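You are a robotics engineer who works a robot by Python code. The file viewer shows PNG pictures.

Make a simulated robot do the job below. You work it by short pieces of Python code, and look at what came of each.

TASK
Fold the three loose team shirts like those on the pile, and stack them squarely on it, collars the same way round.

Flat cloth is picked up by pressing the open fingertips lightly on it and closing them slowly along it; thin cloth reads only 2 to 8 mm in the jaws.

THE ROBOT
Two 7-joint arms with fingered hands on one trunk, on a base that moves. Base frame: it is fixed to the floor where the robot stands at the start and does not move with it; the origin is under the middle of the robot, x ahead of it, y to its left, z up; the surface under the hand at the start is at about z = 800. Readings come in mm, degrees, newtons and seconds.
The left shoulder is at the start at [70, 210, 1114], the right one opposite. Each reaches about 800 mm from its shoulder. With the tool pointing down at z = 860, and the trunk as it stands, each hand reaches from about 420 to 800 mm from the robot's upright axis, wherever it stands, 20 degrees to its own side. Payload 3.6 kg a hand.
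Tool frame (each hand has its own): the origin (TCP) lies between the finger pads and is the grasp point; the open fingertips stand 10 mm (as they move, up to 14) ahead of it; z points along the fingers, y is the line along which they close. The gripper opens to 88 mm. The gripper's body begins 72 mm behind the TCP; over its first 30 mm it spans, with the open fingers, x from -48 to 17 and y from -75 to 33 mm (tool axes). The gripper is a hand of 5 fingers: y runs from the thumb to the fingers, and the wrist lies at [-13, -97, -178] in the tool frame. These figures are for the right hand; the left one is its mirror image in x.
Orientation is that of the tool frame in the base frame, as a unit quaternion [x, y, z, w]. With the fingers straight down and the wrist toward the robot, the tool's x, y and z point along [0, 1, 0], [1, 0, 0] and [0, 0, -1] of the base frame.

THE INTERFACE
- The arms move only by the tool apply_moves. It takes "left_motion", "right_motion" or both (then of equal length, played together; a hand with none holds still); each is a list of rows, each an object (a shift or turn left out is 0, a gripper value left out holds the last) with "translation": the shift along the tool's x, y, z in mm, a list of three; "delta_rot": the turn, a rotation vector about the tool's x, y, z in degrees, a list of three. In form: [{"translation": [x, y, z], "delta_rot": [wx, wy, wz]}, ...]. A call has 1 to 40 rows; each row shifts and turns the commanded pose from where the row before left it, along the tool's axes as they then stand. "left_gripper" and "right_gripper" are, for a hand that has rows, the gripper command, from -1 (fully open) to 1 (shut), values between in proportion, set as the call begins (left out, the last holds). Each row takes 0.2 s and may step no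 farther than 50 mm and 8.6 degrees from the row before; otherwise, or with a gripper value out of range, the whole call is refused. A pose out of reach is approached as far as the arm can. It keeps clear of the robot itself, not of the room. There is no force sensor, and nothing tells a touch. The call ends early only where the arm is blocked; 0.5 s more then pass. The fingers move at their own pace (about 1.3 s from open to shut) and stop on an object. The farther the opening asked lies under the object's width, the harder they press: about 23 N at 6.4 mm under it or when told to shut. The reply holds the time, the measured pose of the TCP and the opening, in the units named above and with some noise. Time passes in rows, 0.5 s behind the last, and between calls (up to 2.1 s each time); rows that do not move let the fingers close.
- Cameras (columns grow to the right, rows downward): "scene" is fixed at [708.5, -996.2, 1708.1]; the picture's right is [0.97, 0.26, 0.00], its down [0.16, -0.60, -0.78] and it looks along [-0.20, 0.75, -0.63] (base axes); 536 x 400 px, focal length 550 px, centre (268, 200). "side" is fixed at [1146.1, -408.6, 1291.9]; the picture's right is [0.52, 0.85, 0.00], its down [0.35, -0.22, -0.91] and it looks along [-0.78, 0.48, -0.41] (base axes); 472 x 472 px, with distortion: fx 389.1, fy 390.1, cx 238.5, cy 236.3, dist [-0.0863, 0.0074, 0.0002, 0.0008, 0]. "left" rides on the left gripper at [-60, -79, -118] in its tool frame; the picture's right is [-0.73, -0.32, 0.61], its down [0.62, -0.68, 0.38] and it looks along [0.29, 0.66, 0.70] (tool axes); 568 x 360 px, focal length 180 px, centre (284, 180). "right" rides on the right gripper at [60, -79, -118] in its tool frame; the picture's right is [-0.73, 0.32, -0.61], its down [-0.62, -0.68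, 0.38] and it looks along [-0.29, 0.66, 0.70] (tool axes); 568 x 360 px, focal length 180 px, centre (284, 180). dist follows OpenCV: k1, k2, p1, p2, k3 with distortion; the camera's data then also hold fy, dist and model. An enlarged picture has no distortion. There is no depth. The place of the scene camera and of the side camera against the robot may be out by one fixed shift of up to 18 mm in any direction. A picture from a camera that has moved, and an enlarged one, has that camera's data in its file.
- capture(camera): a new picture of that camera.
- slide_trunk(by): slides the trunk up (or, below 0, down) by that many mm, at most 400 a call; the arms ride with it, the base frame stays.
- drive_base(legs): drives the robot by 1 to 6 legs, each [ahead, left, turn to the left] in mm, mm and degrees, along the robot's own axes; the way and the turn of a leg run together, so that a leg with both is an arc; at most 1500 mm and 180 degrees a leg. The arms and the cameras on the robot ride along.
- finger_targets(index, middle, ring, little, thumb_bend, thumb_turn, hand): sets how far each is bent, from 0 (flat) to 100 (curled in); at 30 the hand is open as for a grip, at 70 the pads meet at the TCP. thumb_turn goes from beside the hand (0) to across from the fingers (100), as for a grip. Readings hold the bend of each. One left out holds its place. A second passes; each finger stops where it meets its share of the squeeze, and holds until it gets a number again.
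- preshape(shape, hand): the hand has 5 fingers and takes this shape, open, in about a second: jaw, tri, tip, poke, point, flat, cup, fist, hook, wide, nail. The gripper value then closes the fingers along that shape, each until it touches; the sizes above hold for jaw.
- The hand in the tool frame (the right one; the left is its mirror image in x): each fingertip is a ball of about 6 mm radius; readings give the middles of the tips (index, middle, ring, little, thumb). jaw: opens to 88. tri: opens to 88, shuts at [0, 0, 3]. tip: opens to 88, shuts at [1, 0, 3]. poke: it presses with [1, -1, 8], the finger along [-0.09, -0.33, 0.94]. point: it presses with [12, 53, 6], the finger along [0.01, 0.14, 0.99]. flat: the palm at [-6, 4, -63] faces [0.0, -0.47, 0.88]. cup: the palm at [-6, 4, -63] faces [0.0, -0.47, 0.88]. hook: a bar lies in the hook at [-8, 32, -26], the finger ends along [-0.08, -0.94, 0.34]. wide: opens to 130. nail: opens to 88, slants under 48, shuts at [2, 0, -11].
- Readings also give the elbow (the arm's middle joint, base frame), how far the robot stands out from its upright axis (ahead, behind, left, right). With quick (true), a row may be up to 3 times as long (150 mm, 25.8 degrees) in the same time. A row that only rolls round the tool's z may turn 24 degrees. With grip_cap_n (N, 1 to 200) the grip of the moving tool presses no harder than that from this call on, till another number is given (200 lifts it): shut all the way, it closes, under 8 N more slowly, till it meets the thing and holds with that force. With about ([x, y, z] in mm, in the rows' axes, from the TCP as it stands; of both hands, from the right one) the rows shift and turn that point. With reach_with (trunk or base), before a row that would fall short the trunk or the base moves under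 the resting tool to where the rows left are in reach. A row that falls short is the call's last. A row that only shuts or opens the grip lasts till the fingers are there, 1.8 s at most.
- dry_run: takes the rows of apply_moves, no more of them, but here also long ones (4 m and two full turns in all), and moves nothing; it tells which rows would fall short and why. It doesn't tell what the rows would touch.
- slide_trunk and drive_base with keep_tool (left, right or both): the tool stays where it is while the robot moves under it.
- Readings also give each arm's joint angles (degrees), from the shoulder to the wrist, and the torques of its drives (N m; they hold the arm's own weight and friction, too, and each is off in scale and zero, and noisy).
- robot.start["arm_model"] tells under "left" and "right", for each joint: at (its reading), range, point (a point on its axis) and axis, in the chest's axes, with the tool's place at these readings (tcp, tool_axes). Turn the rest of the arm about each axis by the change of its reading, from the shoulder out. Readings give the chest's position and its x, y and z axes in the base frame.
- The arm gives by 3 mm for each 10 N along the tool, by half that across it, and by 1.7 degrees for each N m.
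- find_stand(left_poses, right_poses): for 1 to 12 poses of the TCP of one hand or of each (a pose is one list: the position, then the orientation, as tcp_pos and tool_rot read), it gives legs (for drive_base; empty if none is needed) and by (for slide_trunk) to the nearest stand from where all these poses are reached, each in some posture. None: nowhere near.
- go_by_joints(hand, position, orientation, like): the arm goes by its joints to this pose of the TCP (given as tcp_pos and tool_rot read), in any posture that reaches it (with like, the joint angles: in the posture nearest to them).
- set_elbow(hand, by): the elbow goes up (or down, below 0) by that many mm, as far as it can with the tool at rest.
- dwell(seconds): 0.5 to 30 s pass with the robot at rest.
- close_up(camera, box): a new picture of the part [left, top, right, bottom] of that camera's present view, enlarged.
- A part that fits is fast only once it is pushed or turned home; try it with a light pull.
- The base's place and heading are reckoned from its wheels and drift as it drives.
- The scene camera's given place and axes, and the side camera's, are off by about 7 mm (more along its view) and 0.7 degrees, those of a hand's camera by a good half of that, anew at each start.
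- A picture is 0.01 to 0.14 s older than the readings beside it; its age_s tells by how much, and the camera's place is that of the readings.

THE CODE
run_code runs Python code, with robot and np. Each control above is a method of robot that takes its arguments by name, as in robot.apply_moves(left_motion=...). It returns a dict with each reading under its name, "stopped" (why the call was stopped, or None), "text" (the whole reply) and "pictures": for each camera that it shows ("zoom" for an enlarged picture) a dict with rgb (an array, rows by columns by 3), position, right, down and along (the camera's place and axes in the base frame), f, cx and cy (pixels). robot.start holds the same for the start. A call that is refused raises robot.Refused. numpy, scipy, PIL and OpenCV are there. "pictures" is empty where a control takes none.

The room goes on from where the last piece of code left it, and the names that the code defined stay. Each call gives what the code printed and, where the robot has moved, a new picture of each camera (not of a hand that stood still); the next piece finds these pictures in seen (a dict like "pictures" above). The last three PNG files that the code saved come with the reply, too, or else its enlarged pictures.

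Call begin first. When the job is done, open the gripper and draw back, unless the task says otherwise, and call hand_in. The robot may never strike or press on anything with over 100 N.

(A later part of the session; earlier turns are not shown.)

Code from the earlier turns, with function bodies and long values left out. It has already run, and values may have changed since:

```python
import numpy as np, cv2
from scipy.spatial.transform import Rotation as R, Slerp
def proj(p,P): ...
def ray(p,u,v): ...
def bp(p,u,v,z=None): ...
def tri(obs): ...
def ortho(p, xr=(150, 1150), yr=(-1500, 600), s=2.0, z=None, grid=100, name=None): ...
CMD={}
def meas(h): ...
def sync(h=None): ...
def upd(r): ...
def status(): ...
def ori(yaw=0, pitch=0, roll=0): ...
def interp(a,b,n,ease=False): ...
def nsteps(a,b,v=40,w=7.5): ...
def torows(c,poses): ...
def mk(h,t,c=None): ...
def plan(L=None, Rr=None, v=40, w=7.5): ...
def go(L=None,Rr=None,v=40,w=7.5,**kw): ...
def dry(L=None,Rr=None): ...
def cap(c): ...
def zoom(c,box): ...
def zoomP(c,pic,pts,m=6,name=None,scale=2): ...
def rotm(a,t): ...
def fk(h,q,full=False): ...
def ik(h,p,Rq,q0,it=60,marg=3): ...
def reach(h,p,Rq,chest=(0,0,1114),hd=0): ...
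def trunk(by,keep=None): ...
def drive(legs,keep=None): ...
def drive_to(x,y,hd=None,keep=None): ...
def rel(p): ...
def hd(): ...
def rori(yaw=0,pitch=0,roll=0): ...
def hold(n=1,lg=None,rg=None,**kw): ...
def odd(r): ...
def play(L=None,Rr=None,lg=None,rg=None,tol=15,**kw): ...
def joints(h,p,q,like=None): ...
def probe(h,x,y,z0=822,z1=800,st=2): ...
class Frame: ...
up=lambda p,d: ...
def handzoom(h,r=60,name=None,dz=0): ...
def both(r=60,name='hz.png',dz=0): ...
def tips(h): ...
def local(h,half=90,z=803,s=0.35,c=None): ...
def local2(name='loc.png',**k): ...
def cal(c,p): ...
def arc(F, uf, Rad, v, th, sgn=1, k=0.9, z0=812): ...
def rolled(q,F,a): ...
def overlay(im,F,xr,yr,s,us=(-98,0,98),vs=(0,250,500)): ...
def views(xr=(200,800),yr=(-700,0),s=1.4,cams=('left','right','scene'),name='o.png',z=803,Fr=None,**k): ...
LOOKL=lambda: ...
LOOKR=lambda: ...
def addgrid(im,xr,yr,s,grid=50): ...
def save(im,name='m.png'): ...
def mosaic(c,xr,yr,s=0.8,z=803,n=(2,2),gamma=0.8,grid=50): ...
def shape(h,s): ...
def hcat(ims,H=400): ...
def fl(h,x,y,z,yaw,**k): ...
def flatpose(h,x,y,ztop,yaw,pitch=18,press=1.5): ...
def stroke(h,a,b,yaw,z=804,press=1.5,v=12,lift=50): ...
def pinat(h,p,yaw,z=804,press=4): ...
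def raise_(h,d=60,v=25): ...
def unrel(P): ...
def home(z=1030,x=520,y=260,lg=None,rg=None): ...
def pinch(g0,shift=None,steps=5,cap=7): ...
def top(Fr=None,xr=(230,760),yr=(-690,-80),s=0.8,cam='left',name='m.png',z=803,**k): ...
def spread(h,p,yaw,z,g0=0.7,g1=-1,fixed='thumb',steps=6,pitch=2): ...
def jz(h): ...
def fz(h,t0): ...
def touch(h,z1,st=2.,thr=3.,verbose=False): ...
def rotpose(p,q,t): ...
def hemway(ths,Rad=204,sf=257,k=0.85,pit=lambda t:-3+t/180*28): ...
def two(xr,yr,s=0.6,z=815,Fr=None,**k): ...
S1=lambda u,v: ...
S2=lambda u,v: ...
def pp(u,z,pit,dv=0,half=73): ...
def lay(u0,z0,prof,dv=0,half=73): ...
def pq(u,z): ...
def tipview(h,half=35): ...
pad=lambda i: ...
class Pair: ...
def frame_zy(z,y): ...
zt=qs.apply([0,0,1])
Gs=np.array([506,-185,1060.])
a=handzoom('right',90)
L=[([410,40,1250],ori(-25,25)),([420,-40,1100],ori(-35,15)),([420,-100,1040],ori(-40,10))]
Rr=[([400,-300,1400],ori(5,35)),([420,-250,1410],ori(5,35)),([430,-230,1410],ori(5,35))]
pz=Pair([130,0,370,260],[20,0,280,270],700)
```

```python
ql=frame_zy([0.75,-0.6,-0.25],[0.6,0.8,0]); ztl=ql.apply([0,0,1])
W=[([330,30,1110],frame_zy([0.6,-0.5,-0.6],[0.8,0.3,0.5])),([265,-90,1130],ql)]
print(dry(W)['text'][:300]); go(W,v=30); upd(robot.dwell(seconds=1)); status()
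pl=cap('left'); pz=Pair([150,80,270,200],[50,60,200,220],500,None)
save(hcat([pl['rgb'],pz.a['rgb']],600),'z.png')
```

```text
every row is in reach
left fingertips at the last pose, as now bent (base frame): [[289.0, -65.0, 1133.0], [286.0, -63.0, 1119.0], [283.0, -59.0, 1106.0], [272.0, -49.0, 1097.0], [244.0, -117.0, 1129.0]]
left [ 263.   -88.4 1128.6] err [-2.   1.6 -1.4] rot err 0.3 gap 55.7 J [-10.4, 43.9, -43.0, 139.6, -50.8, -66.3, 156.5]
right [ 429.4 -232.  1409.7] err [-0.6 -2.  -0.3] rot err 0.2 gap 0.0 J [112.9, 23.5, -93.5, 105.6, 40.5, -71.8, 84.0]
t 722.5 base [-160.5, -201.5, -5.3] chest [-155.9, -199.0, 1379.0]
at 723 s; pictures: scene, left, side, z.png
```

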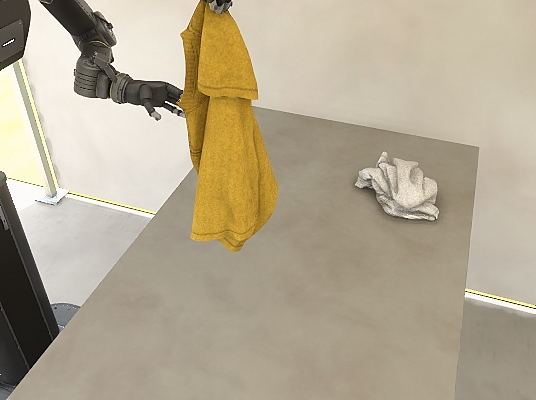

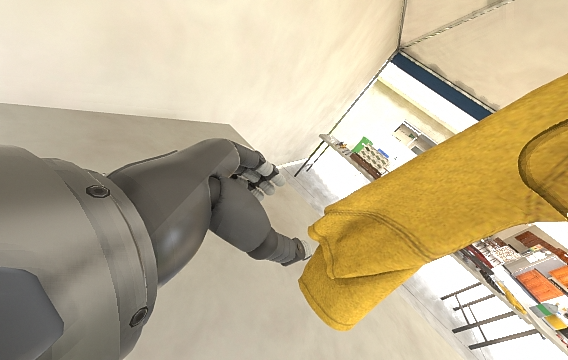

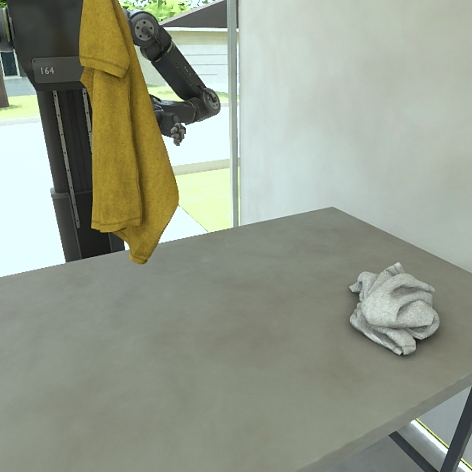

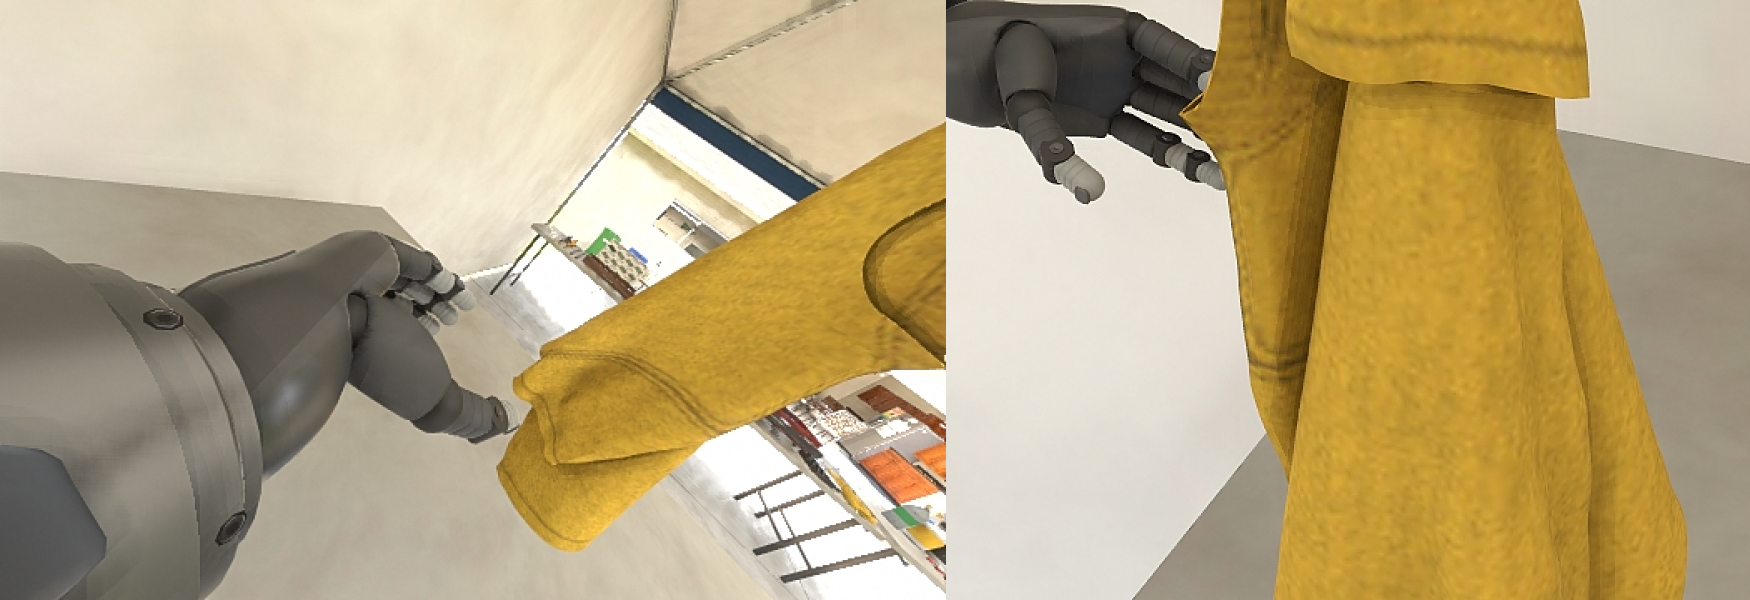

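```python
oL=lambda u,v:(pl,u*0.6,v*0.6); oS=lambda u,v:(pz.a,(u-946)/1.5,v/1.5)
sh,e=tri([oL(722,433),oS(1250,374)]);print(sh.round(),e)
X,e=tri([oL(885,367),oS(1222,165)]);print('collar base',X.round(),e)
for uv in [(660,385),(680,400),(700,415),(630,365)]:
    X,e=tri([oL(*uv),oS(1303,366)]);print(uv,X.round(),np.round(e,1))
pr=cap('right')
X,e=tri([(pr,200,313),oL(865,265)]);print('neck',X.round(),e)
```

```text
[ 373. -255. 1150.] [0.5573329692290603, 0.557332969228968]
collar base [ 375. -266. 1242.] [0.029807226478044714, 0.029807226477810762]
(660, 385) [ 383. -216. 1138.] [8.8 8.8]
(680, 400) [ 385. -230. 1143.] [3.6 3.6]
(700, 415) [ 387. -243. 1147.] [1.5 1.5]
(630, 365) [ 378. -194. 1130.] [15.9 15.9]
neck [ 423. -239. 1285.] [1.7254188487791258, 1.725418848779149]
at 723 s; pictures: none, as the robot has not moved
```

```python
T=([450,-170,1410],ori(-40,35))
print(dry(Rr=[T])['text'][:300])
go([([245,-30,1150],ql)],[T],v=10,w=4); upd(robot.dwell(seconds=6)); status()
pl=cap('left'); pz=Pair([170,60,290,180],[50,60,200,220],500,None)
save(hcat([pl['rgb'],pz.a['rgb']],600),'z.png')
```

```text
right hand would fall short: row 1 (row 1: the arm would meet the robot's body; short by 14.0 mm and 9.0 degrees; no clear posture reaches the last pose from here; it does with the base 71.0 mm ahead and 71.0 to the left; it does with the tool turned by [13.0, 3.0, 6.0] degrees about the base axes; 
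NOTE {'left hand out of reach, approached as far as the arm can': 'row 9 (row 9: joint 4 at its end (1 is at the shoulder); short by 7.0 mm and 0.0 degrees)'}
STOPPED: None err 21.83139940544348
left [ 252.6  -47.8 1139.9] err [  7.6 -17.8 -10.1] rot err 0.3 gap 55.7 J [-24.8, 46.2, -27.4, 143.8, -49.0, -57.9, 156.4]
right [ 443.7 -185.7 1410.3] err [ -6.3 -15.7   0.3] rot err 11.2 gap 0.0 J [135.5, -13.1, -123.5, 76.3, 74.1, -81.3, 108.6]
t 725.8 base [-160.5, -201.5, -5.3] chest [-157.8, -197.2, 1380.2]
Traceback (most recent call last):
  File "code113", line 4, in <module>
    go([([245,-30,1150],ql)],[T],v=10,w=4); upd(robot.dwell(seconds=6)); status()
    ~~^^^^^^^^^^^^^^^^^^^^^^^^^^^^^^^^^^^^
  File "code3", line 71, in go
    PL,PR=plan(L,Rr,v,w); return play(PL,PR,**kw)
                                 ~~~~^^^^^^^^^^^^
  File "code17", line 23, in play
    print('STOPPED:',r['stopped'],'err',err); status(); sync(); raise RuntimeError('short or stopped')
                                                                ^^^^^^^^^^^^^^^^^^^^^^^^^^^^^^^^^^^^^^
RuntimeError: short or stopped
at 726 s; pictures: scene, right, left, side
```

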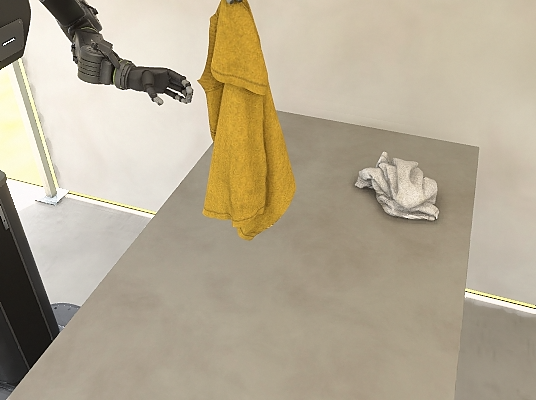

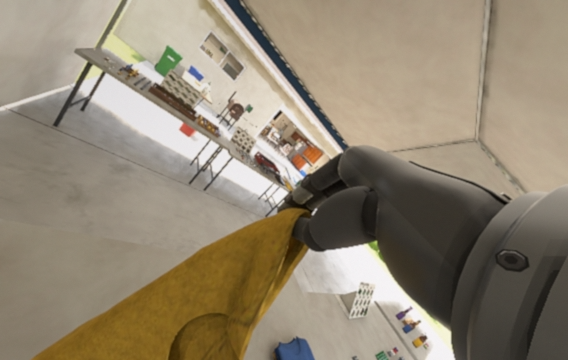

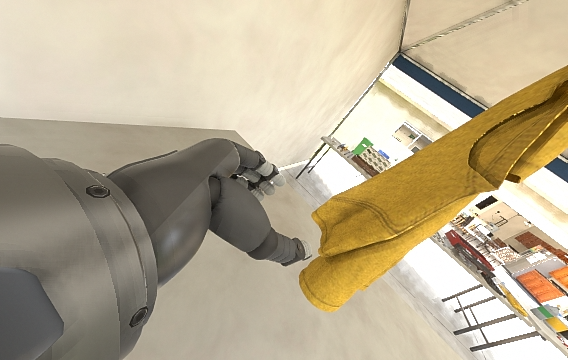

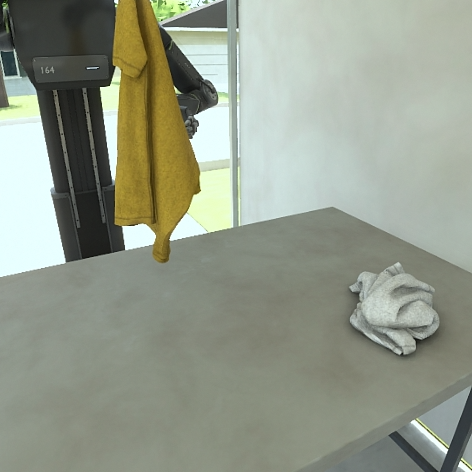

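```python
def sgo(L=None,Rr=None,**k):
    PL,PR=plan(L,Rr,v=120,w=20)
    if len(PL or PR)>40: PL,PR=L,Rr
    t=dry(PL,PR)['text']
    if not t.startswith('every'): raise RuntimeError('DRY: '+t.split('fingertips')[0][:500])
    return go(L,Rr,**k)
upd(robot.dwell(seconds=6))
pl=cap('left'); pz=Pair([170,60,290,180],[50,60,200,220],500,None)
zl=zoom('left',[340,120,530,290])
save(hcat([zl['rgb'],pz.a['rgb']],540),'z.png')
```

```text
at 733 s; pictures: scene, side, z.png
```

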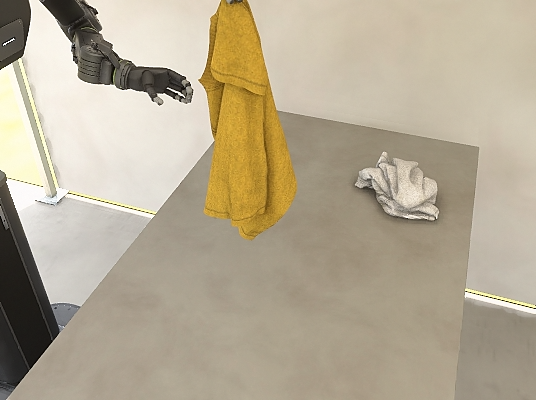

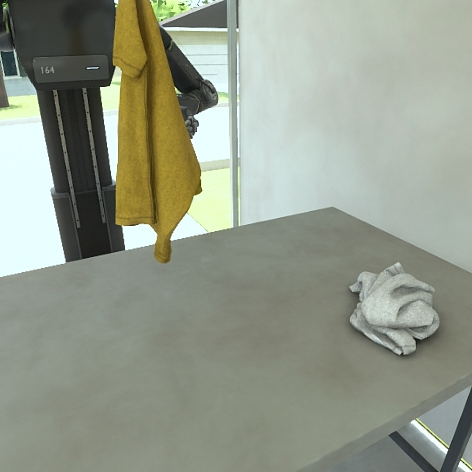

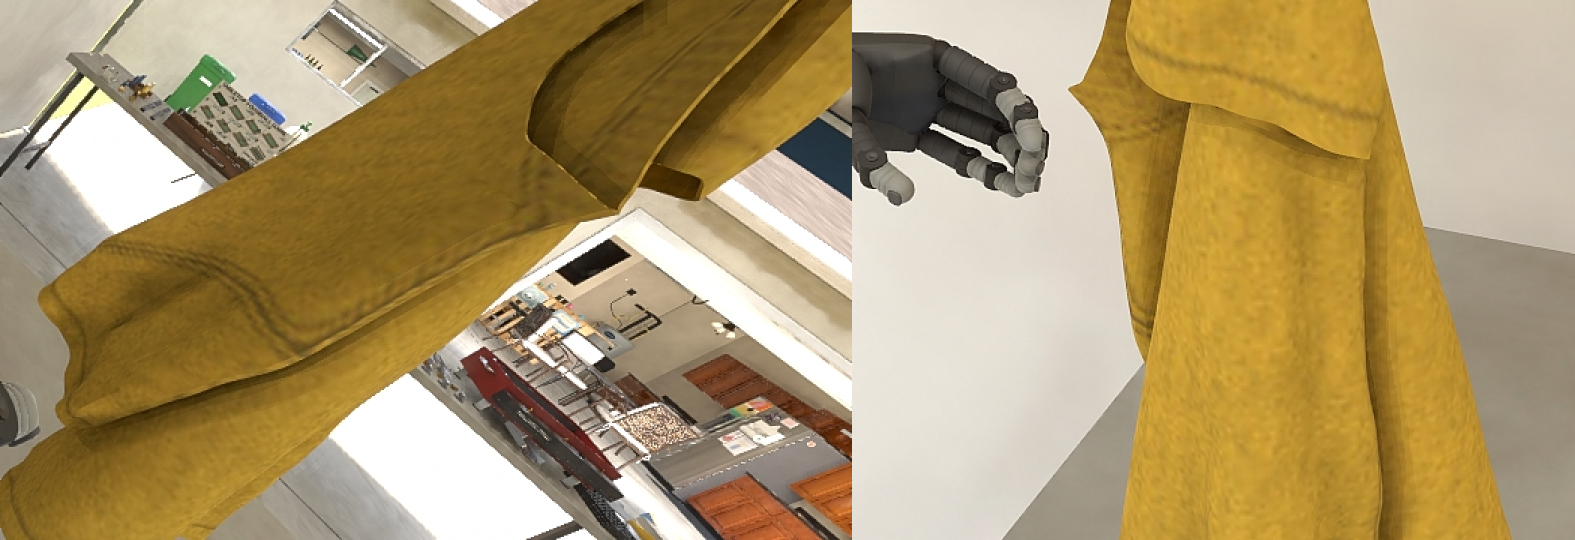

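```python
sh,e=tri([(zl,305/1.5,350/1.5),(pz.a,(1135-852)/1.35,325/1.35)]);print(sh.round(),e)
ql=frame_zy([0.92,-0.2,-0.3],[0.2,0.95,0]); ztl=ql.apply([0,0,1])
Gs=sh+[0,4,10]+ztl*12
sgo([(Gs-ztl*70+[0,25,0],ql),Gs-ztl*45],v=20,lg=0.15); upd(robot.dwell(seconds=1)); status()
a=handzoom('left',110); pz=Pair([160,70,270,170],[50,60,200,220],420,None)
save(hcat([a['rgb'],pz.a['rgb']],500),'z.png')
```

```text
[ 386. -173. 1151.] [0.40037645383121684, 0.4003764538314922]
left [ 354.5 -164.5 1171.3] err [-0.6 -1.8  0. ] rot err 0.3 gap 38.0 J [4.4, -5.3, -37.9, 116.7, -68.2, -81.0, 131.4]
right [ 445.1 -187.6 1412.1] err [ 1.4 -1.9  1.8] rot err 0.0 gap 0.0 J [135.6, -13.1, -123.4, 76.3, 74.2, -81.4, 108.5]
t 736.6 base [-160.5, -201.5, -5.3] chest [-156.3, -199.1, 1380.0]
at 737 s; pictures: scene, left, side, z.png
```

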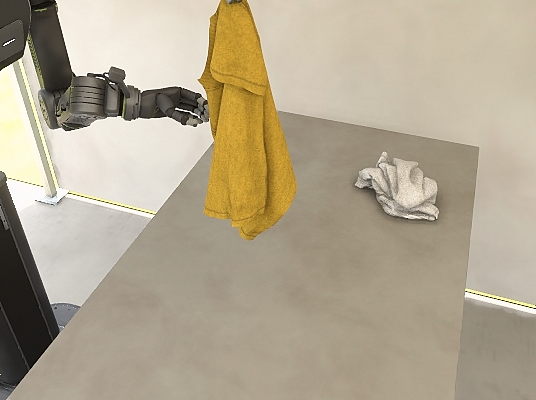

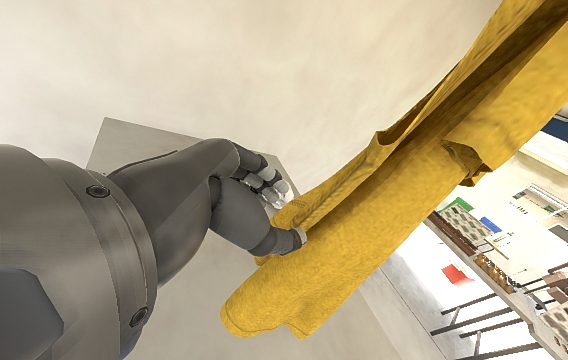

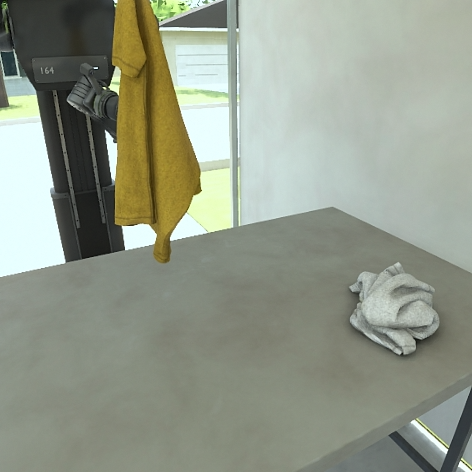

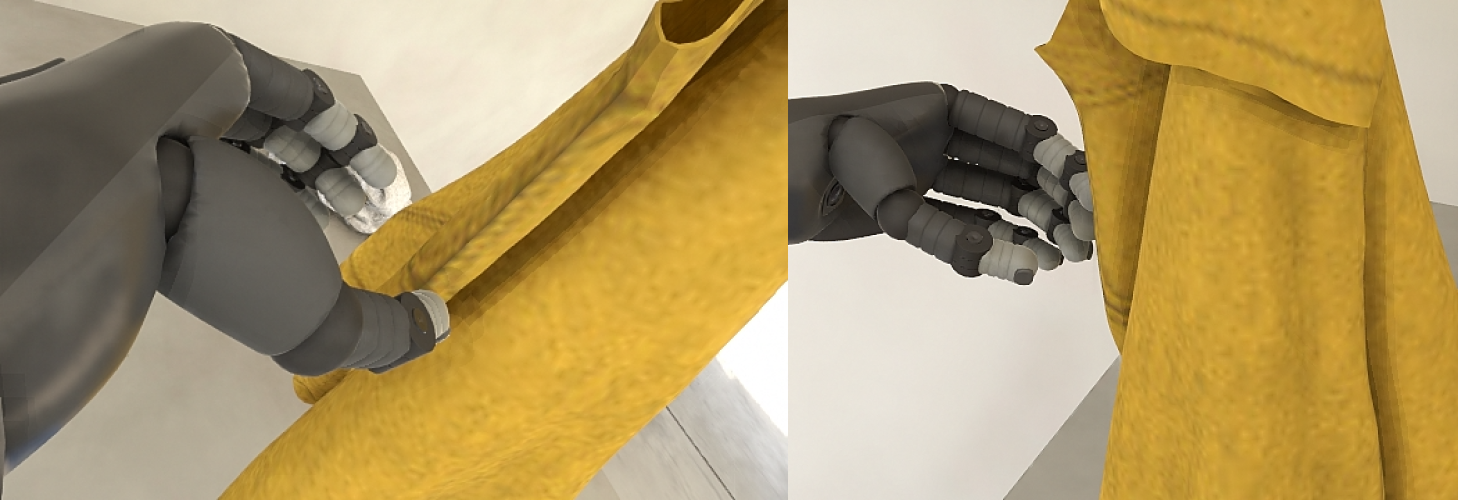

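```python
sgo([Gs+ztl*7],v=10); upd(robot.dwell(seconds=0.5))
a=handzoom('left',80)
pinch({'left':0.15},None,steps=2,cap=15); b=handzoom('left',80)
save(np.hstack([a['rgb'],b['rgb']]),'h1.png')
L=[([410,-90,1200],frame_zy([0.85,-0.25,-0.45],[0.45,0.8,0.3])),([410,-70,1290],frame_zy([0.7,-0.2,-0.7],[0.65,0.35,0.55])),([400,-70,1350],ori(-15,35))]
Rr=[([430,-240,1400],ori(-15,35)),([400,-330,1370],ori(0,35)),([375,-360,1350],ori(5,35))]
sgo(L,Rr,v=15); upd(robot.dwell(seconds=1)); status()
```

```text
{'left': 6.3}
Traceback (most recent call last):
  File "code116", line 8, in <module>
    sgo(L,Rr,v=15); upd(robot.dwell(seconds=1)); status()
    ~~~^^^^^^^^^^^
  File "code114", line 6, in sgo
    if not t.startswith('every'): raise RuntimeError('DRY: '+t.split('fingertips')[0][:500])
                                  ^^^^^^^^^^^^^^^^^^^^^^^^^^^^^^^^^^^^^^^^^^^^^^^^^^^^^^^^^^
RuntimeError: DRY: left hand would fall short: row 5, 6 (row 5: the arm would meet the robot's body; short by 11.0 mm and 6.0 degrees; another posture of the arm reaches the last pose; with reach_with the robot looks for a place from which the rows are in reach)
left
at 743 s; pictures: scene, left, side, h1.png
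```

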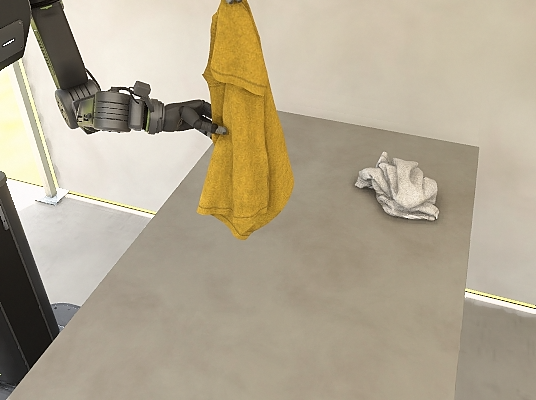

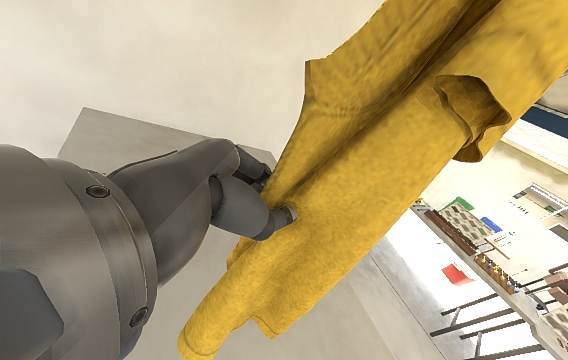

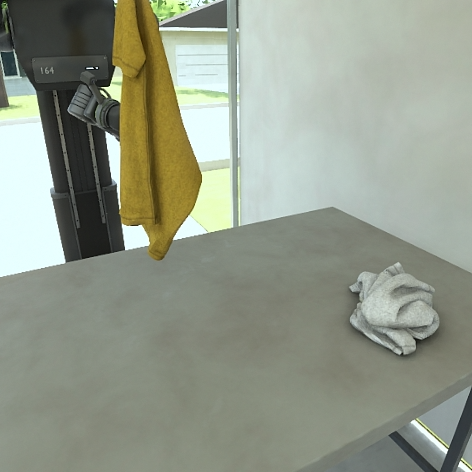

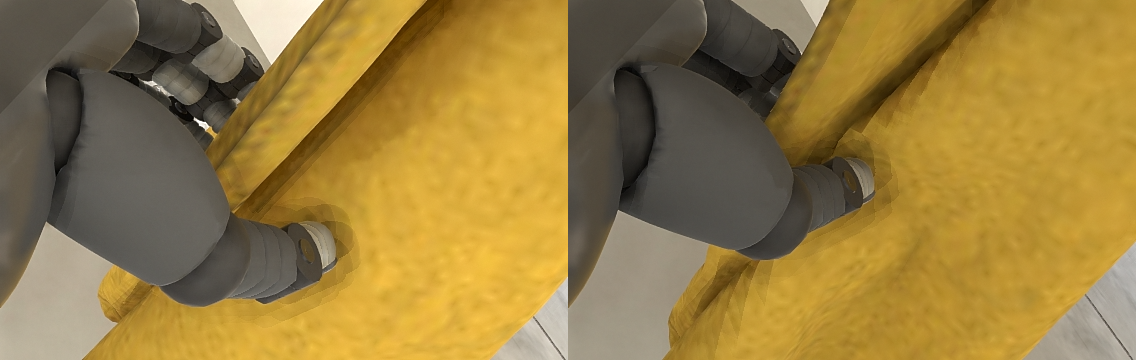

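```python
yt=ql.apply([0,1,0])
hold(2,lg=0.3); go([Gs-ztl*40],v=12); upd(robot.dwell(seconds=3))
go([Gs-ztl*25+yt*11,Gs-ztl*3+yt*11],v=8); upd(robot.dwell(seconds=0.5))
a=handzoom('left',80); pz=Pair([170,80,260,160],[50,60,200,220],420,None)
save(hcat([a['rgb'],pz.a['rgb']],460),'z.png')
```

```text
at 751 s; pictures: scene, left, side, z.png
```

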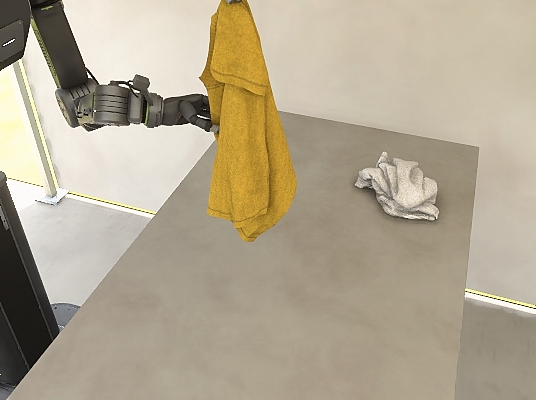

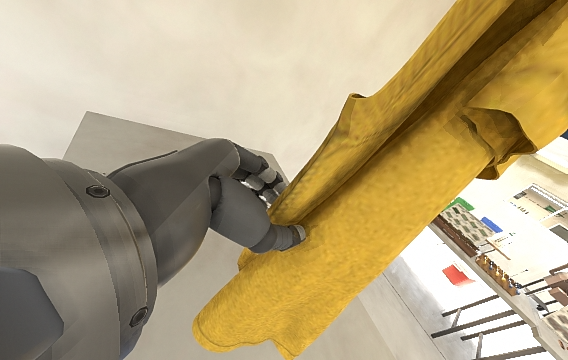

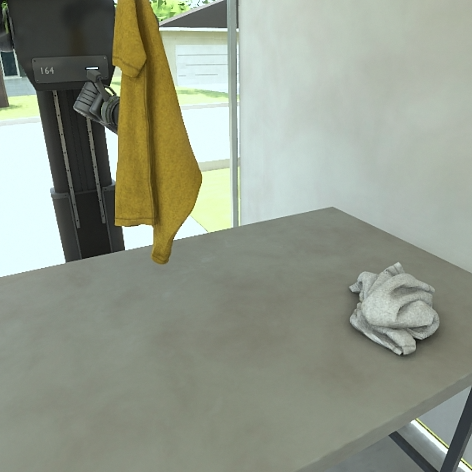

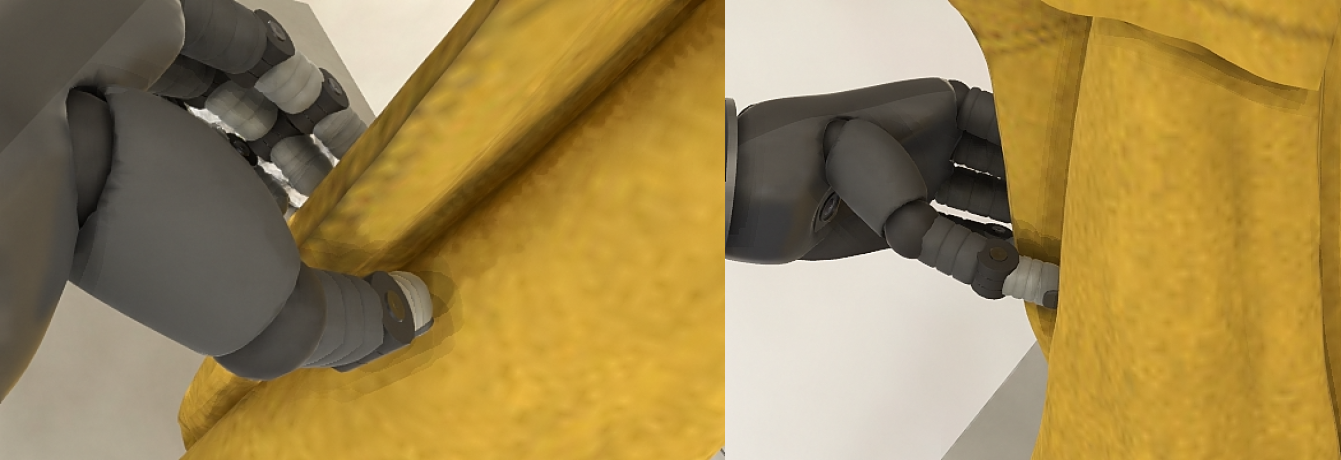

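```python
go([CMD['left'][0]-ztl*2+yt*5],v=5)
pinch({'left':0.3},None,steps=2,cap=15)
sgo([([410,-90,1200],frame_zy([0.85,-0.25,-0.45],[0.45,0.8,0.3]))],[([430,-240,1400],ori(-15,35))],v=12); status()
print(dry([([420,-60,1270],frame_zy([0.75,-0.25,-0.6],[0.6,0.55,0.5]))],[([400,-330,1330],ori(0,35))])['text'][:300])
```

```text
{'left': 2.4}
left [ 411.4  -90.3 1200.4] err [ 1.4 -0.3  0.4] rot err 0.2 gap 2.4 J [10.3, 9.0, -26.0, 122.7, -46.4, -71.1, 102.7]
right [ 429.7 -238.4 1401. ] err [-0.3  1.6  1. ] rot err 0.4 gap 0.0 J [137.5, 5.2, -122.4, 99.6, 60.1, -72.3, 111.1]
t 758.6 base [-160.5, -201.5, -5.3] chest [-156.1, -199.1, 1380.4]
every row is in reach
left fingertips at the last pose, as now bent (base frame): [[428.0, -61.0, 1277.0], [422.0, -50.0, 1266.0], [416.0, -41.0, 1258.0], [405.0, -28.0, 1258.0], [418.0, -62.0, 1270.0]]
right fingertips at the last pose, as now bent (base frame): [[409.0, -324.0, 1331.0], [407.0, -3
at 759 s; pictures: scene, right, left, side
```

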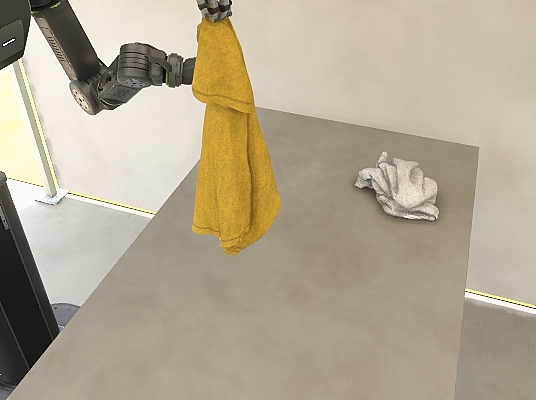

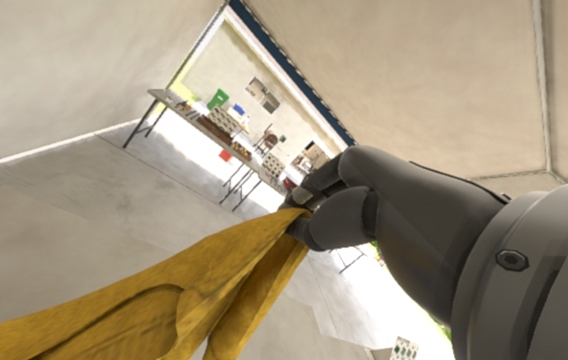

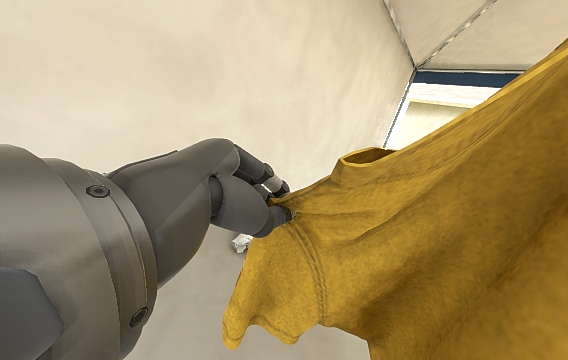

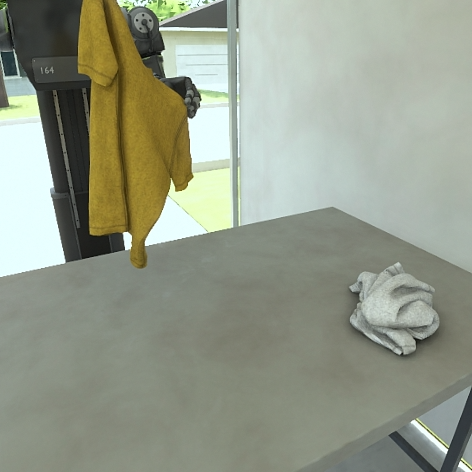

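```python
sgo([([420,-70,1270],frame_zy([0.75,-0.25,-0.6],[0.6,0.55,0.5]))],[([400,-330,1330],ori(0,35))],v=15)
r=upd(robot.set_elbow(hand='left',by=150)); sync('left'); status()
sgo([([410,-85,1320],ori(-15,35))],[([385,-358,1320],ori(5,35))],v=15); upd(robot.dwell(seconds=1.5)); status()
```

```text
left [ 419.8  -70.9 1270.6] err [0. 0. 0.] rot err 0.0 gap 2.4 J [24.1, 23.8, -25.3, 130.2, -21.0, -79.9, 78.7]
right [ 401.4 -328.5 1330.2] err [1.4 1.5 0.2] rot err 0.3 gap 0.0 J [130.6, 31.9, -127.2, 123.0, 31.8, -63.3, 111.8]
t 764.5 base [-160.5, -201.5, -5.3] chest [-156.2, -198.4, 1379.5]
left [ 409.4  -83.7 1321. ] err [-0.6  1.3  1. ] rot err 0.5 gap 3.1 J [46.0, 44.5, -30.3, 129.8, 25.6, -75.8, 42.8]
right [ 385.8 -356.8 1320.7] err [0.8 1.2 0.7] rot err 0.2 gap 0.0 J [127.9, 43.3, -126.0, 127.9, 25.6, -58.3, 105.0]
t 768.4 base [-160.5, -201.5, -5.3] chest [-155.5, -199.3, 1377.7]
at 768 s; pictures: scene, right, left, side
```

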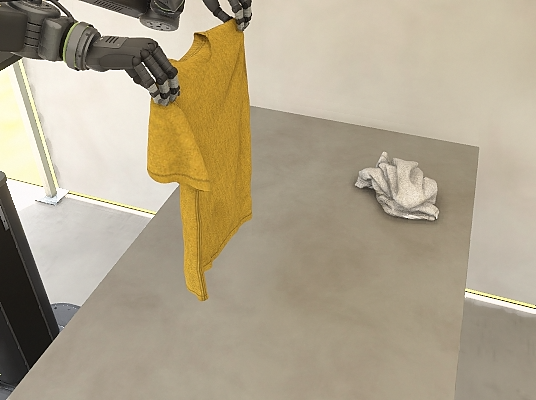

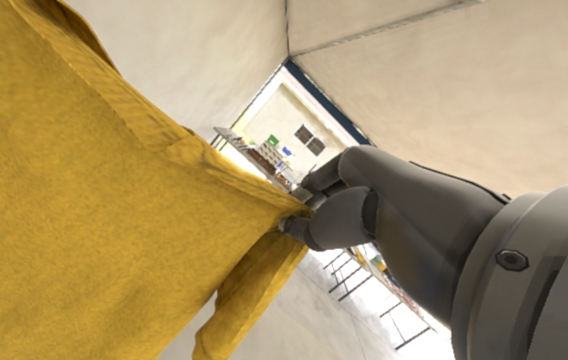

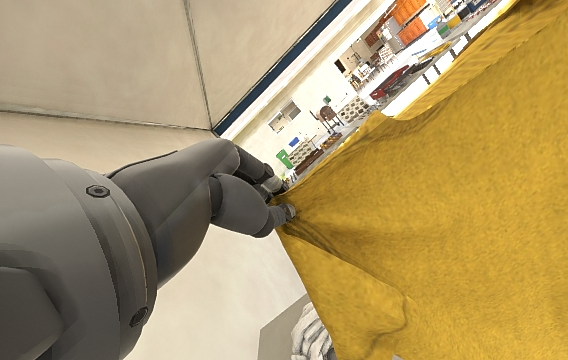

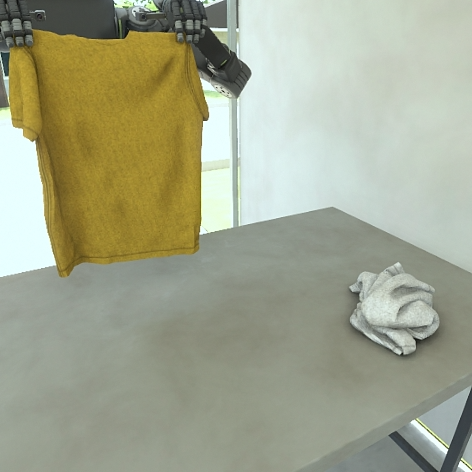

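```python
drive_to(-490,-220)
trunk(-200); status()
def sh_pose(x,z,pit,half=138,y0=0): return (rel([x,y0+half,z]),rori(-10,pit)),(rel([x,y0-half,z]),rori(10,pit))
l,r=sh_pose(550,1050,20); l2,r2=sh_pose(550,900,10)
sgo([l,l2],[r,r2],v=20); upd(robot.dwell(seconds=2)); status()
```

```text
left [  82.4 -103.6 1121.6] err [0. 0. 0.] rot err 0.0 gap 3.1 J [46.1, 44.5, -30.4, 129.8, 25.8, -76.0, 42.9]
right [  58.9 -377.  1120.8] err [0. 0. 0.] rot err 0.0 gap 0.0 J [127.9, 43.3, -126.1, 127.9, 25.5, -58.3, 105.1]
t 774.4 base [-483.0, -218.8, -5.3] chest [-482.5, -220.5, 1181.6]
left [  78.8 -132.5  899.6] err [ 1.4 -0.3 -0.4] rot err 0.3 gap 2.2 J [51.9, 46.2, -65.9, 112.9, 26.7, -65.8, 56.9]
right [  52.6 -408.5  900.3] err [ 0.7 -1.5  0.3] rot err 0.2 gap 0.0 J [99.3, 42.3, -124.8, 113.1, 28.2, -49.8, 94.2]
t 780.3 base [-483.0, -218.8, -5.3] chest [-481.8, -220.1, 1179.4]
at 780 s; pictures: scene, right, left, side
```

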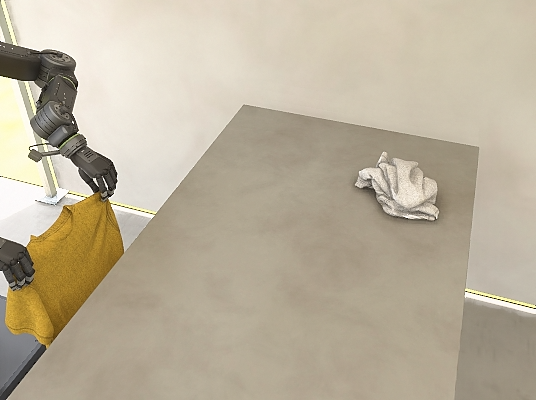

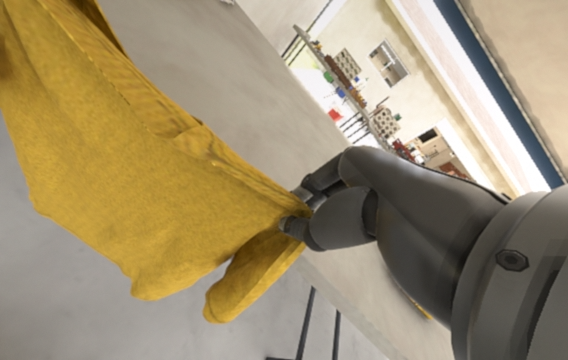

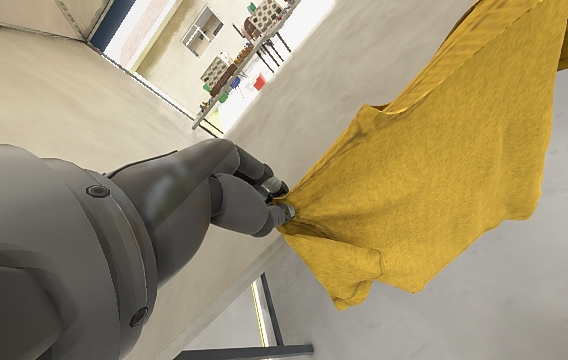

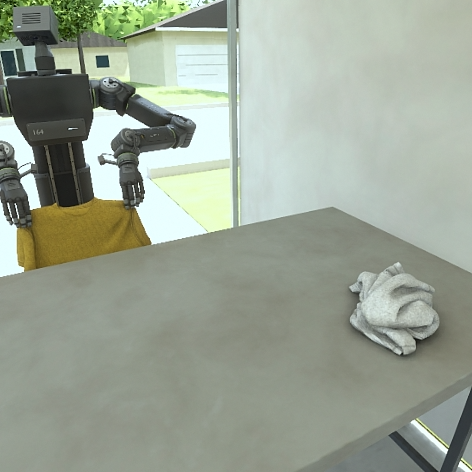

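```python
l,r=sh_pose(640,860,5); l2,r2=sh_pose(730,845,3)
sgo([l,l2],[r,r2],v=12)
drive([[150,0,0]]); status()
```

```text
left [ 405.4 -162.2  844.6] err [0. 0. 0.] rot err 0.0 gap 2.2 J [66.1, 14.3, -66.5, 40.6, 49.9, -44.2, 19.1]
right [ 380.7 -437.1  844.6] err [0. 0. 0.] rot err 0.0 gap 0.0 J [82.2, 13.2, -115.4, 39.5, 87.5, -29.3, 28.0]
t 787.5 base [-337.8, -234.1, -5.4] chest [-332.8, -234.1, 1179.9]
at 788 s; pictures: scene, right, left, side
```

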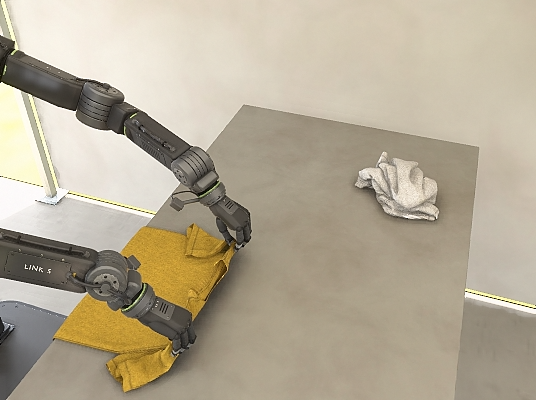

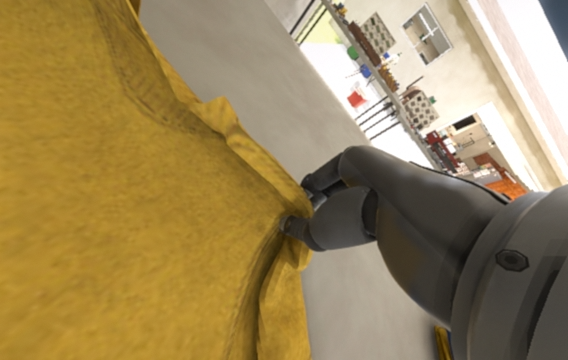

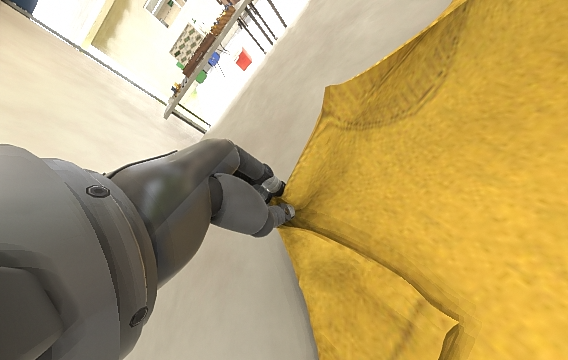

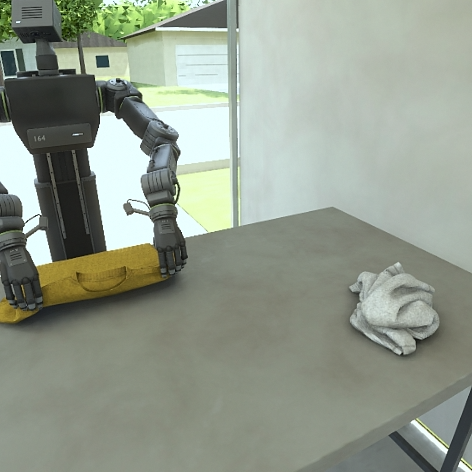

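```python
drive([[290,0,0]])
l,r=sh_pose(745,822,3,half=140); sgo([l],[r],v=8)
hold(2,lg=0.3,rg=0.3)
l,r=sh_pose(760,826,12,half=150); sgo([l],[r],v=8)
sgo([up(CMD['left'][0],70)-[20,0,0]],[up(CMD['right'][0],70)-[20,0,0]],v=20)
home(x=520,y=270,z=1020); trunk(40); drive([[-100,0,0]]); status()
two((150,850),(-640,20),s=1.0,z=803)
```

```text
left [ 395.6  -28.5 1060.6] err [0. 0. 0.] rot err 0.0 gap 31.9 J [75.4, 67.8, -69.4, 118.2, 60.2, -74.3, 51.1]
right [ 343.9 -566.7 1059.4] err [0. 0. 0.] rot err 0.0 gap 31.7 J [119.1, 65.6, -121.3, 118.3, 66.1, -58.5, 60.2]
t 805.0 base [-146.1, -247.5, -5.6] chest [-144.7, -250.4, 1221.6]
at 805 s; pictures: scene, right, left, side, m.png
```

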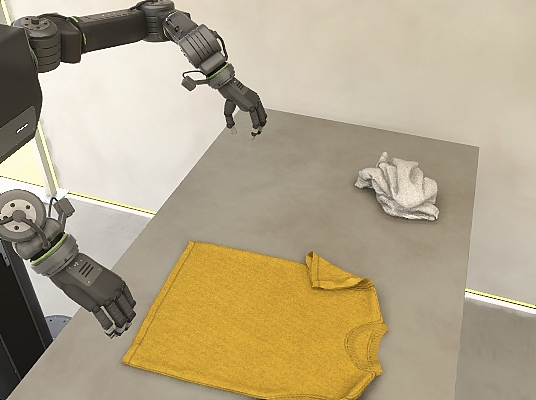

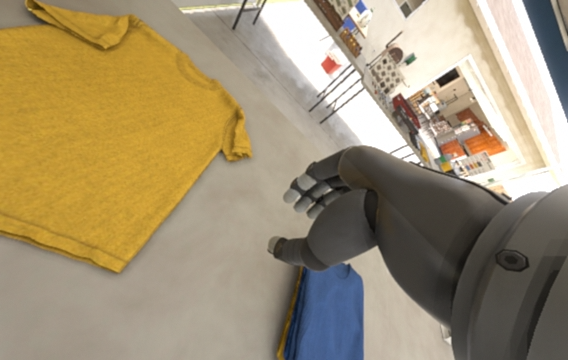

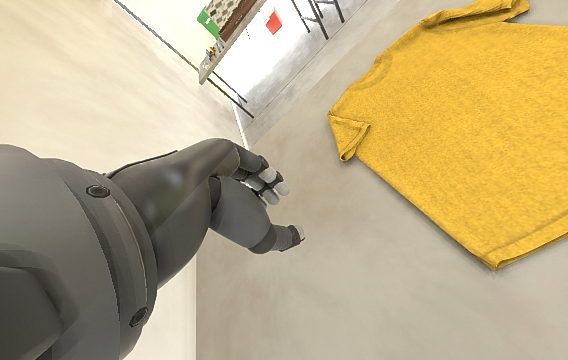

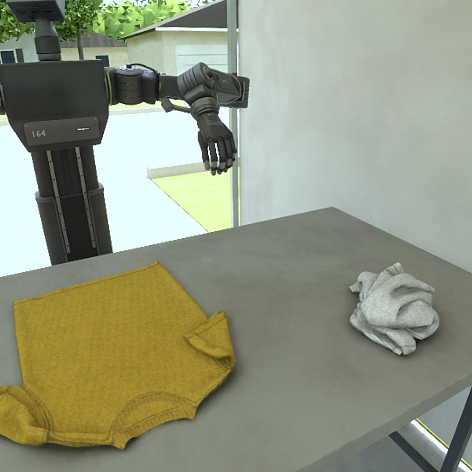

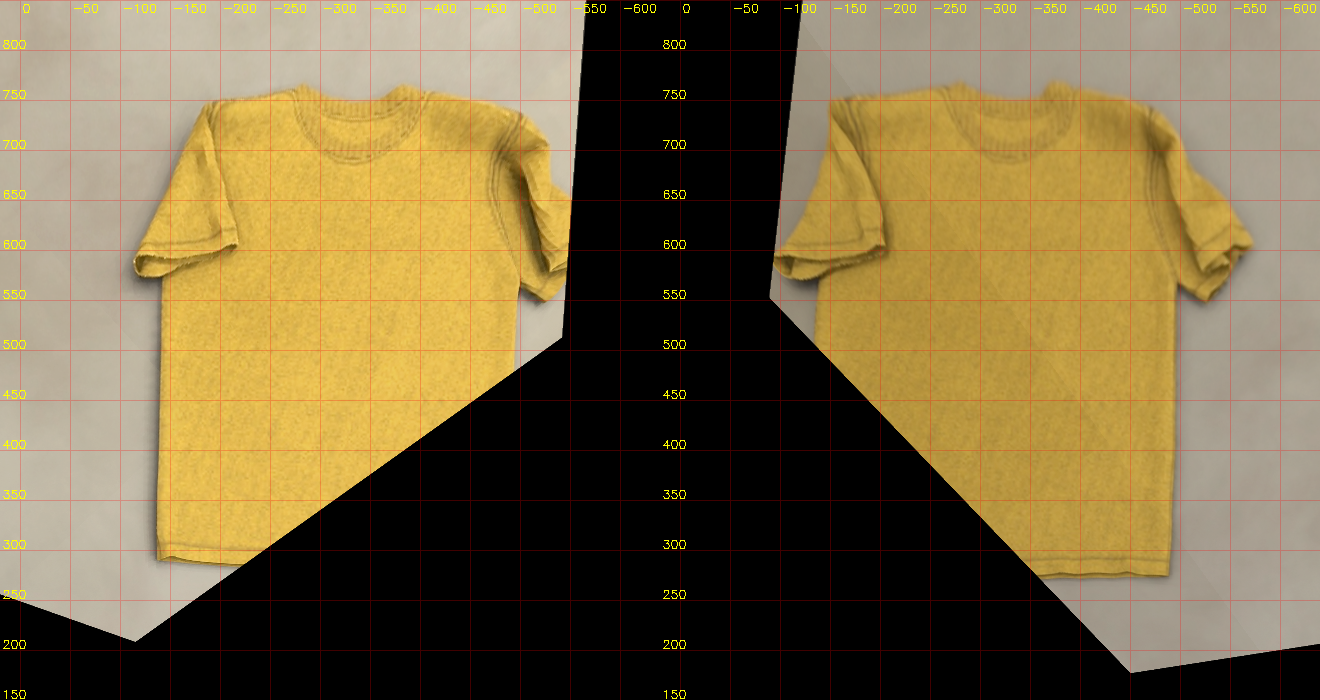

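```python
def turn_plan(C0,C1,ROT,pL,qL,pR,qR,ts):
    def f(p,q,t):
        Rz=R.from_euler('z',ROT*t,degrees=True); return (C0+(C1-C0)*t+Rz.apply(p-C0),Rz*q)
    return [f(pL,qL,t) for t in ts],[f(pR,qR,t) for t in ts]
trunk(-50); drive_to(-70,-300)
C0=np.array([520,-322,0.]);C1=np.array([460,-330,0.]);ROT=88
pL=np.array([635,-268,812.]);pR=np.array([400,-395,812.]);qL=ori(-60);qR=ori(-40)
L,Rr=turn_plan(C0,C1,ROT,pL,qL,pR,qR,np.linspace(0,1,7))
t=dry([(up(pL,70),qL)]+L,[(up(pR,70),qR)]+Rr)['text'];print(t.split('fingertips')[0][:500]); print(L[-1][0],Rr[-1][0])
```

```text
left hand would fall short: row 2 (row 2: the arm is stretched; short by 42.0 mm and 0.0 degrees; another posture of the arm reaches the last pose; with reach_with the robot looks for a place from which the rows are in reach)
left 
[ 410.04633746 -213.18548207  812.        ] [ 528.76759077 -452.4745625   812.        ]
at 808 s; pictures: scene, right, left, side
```

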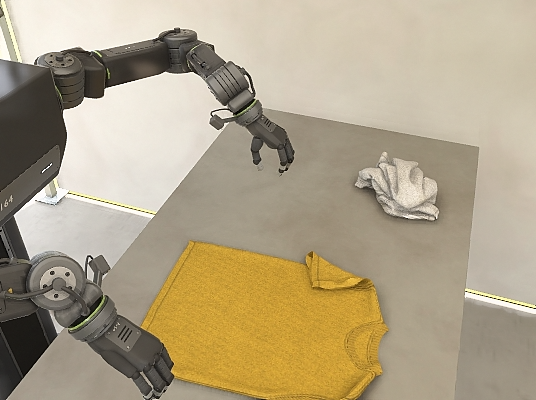

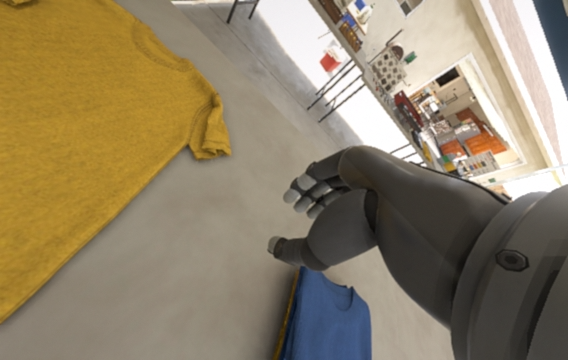

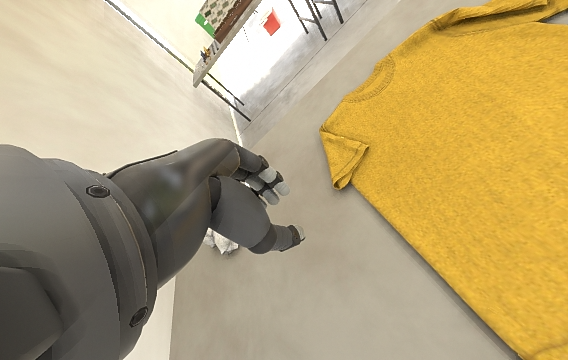

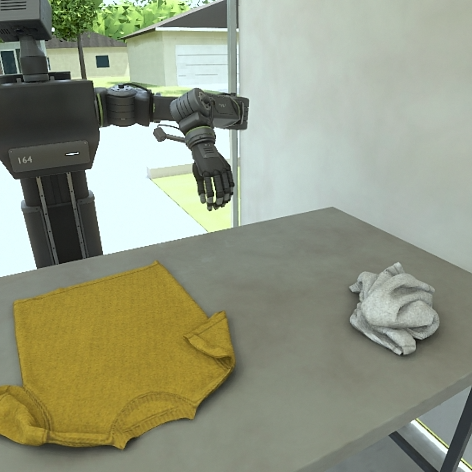

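```python
pL=np.array([615,-270,812.]);qL=ori(-45)
L,Rr=turn_plan(C0,C1,ROT,pL,qL,pR,qR,np.linspace(0,1,7))
t=dry([(up(pL,70),qL)]+L,[(up(pR,70),qR)]+Rr)['text'];print(t.split('fingertips')[0][:500])
if t.startswith('every'):
    go([(up(pL,80),qL),up(pL,8)],[(up(pR,80),qR),up(pR,8)],lg=-0.8,rg=-0.8,grip_cap_n=200)
    pL[2]=touch('left',806,thr=2.5); pR[2]=touch('right',806,thr=2.5)
    L,Rr=turn_plan(C0,C1,ROT,pL,qL,pR,qR,np.linspace(0,0.5,18)); play(L,Rr); status()
```

```text
every row is in reach
left 
left touch [(816, -0.1), (814, -0.2), (812, 1.8), (810, 3.7)]
right touch [(816, -0.4), (814, 0.0), (812, 2.3), (810, 3.5)]
left [ 523.7 -221.8  811.3] err [1.5 0.8 1.3] rot err 0.4 gap 72.4 J [57.1, 34.8, -77.0, 91.3, 28.5, -66.8, 68.2]
right [ 457.6 -461.9  810.1] err [ 3.2 -0.   0.1] rot err 0.4 gap 78.2 J [90.5, 31.9, -125.6, 101.2, 34.9, -46.7, 93.1]
t 823.6 base [-72.6, -302.7, -5.7] chest [-70.8, -302.9, 1173.0]
at 824 s; pictures: scene, right, left, side
```

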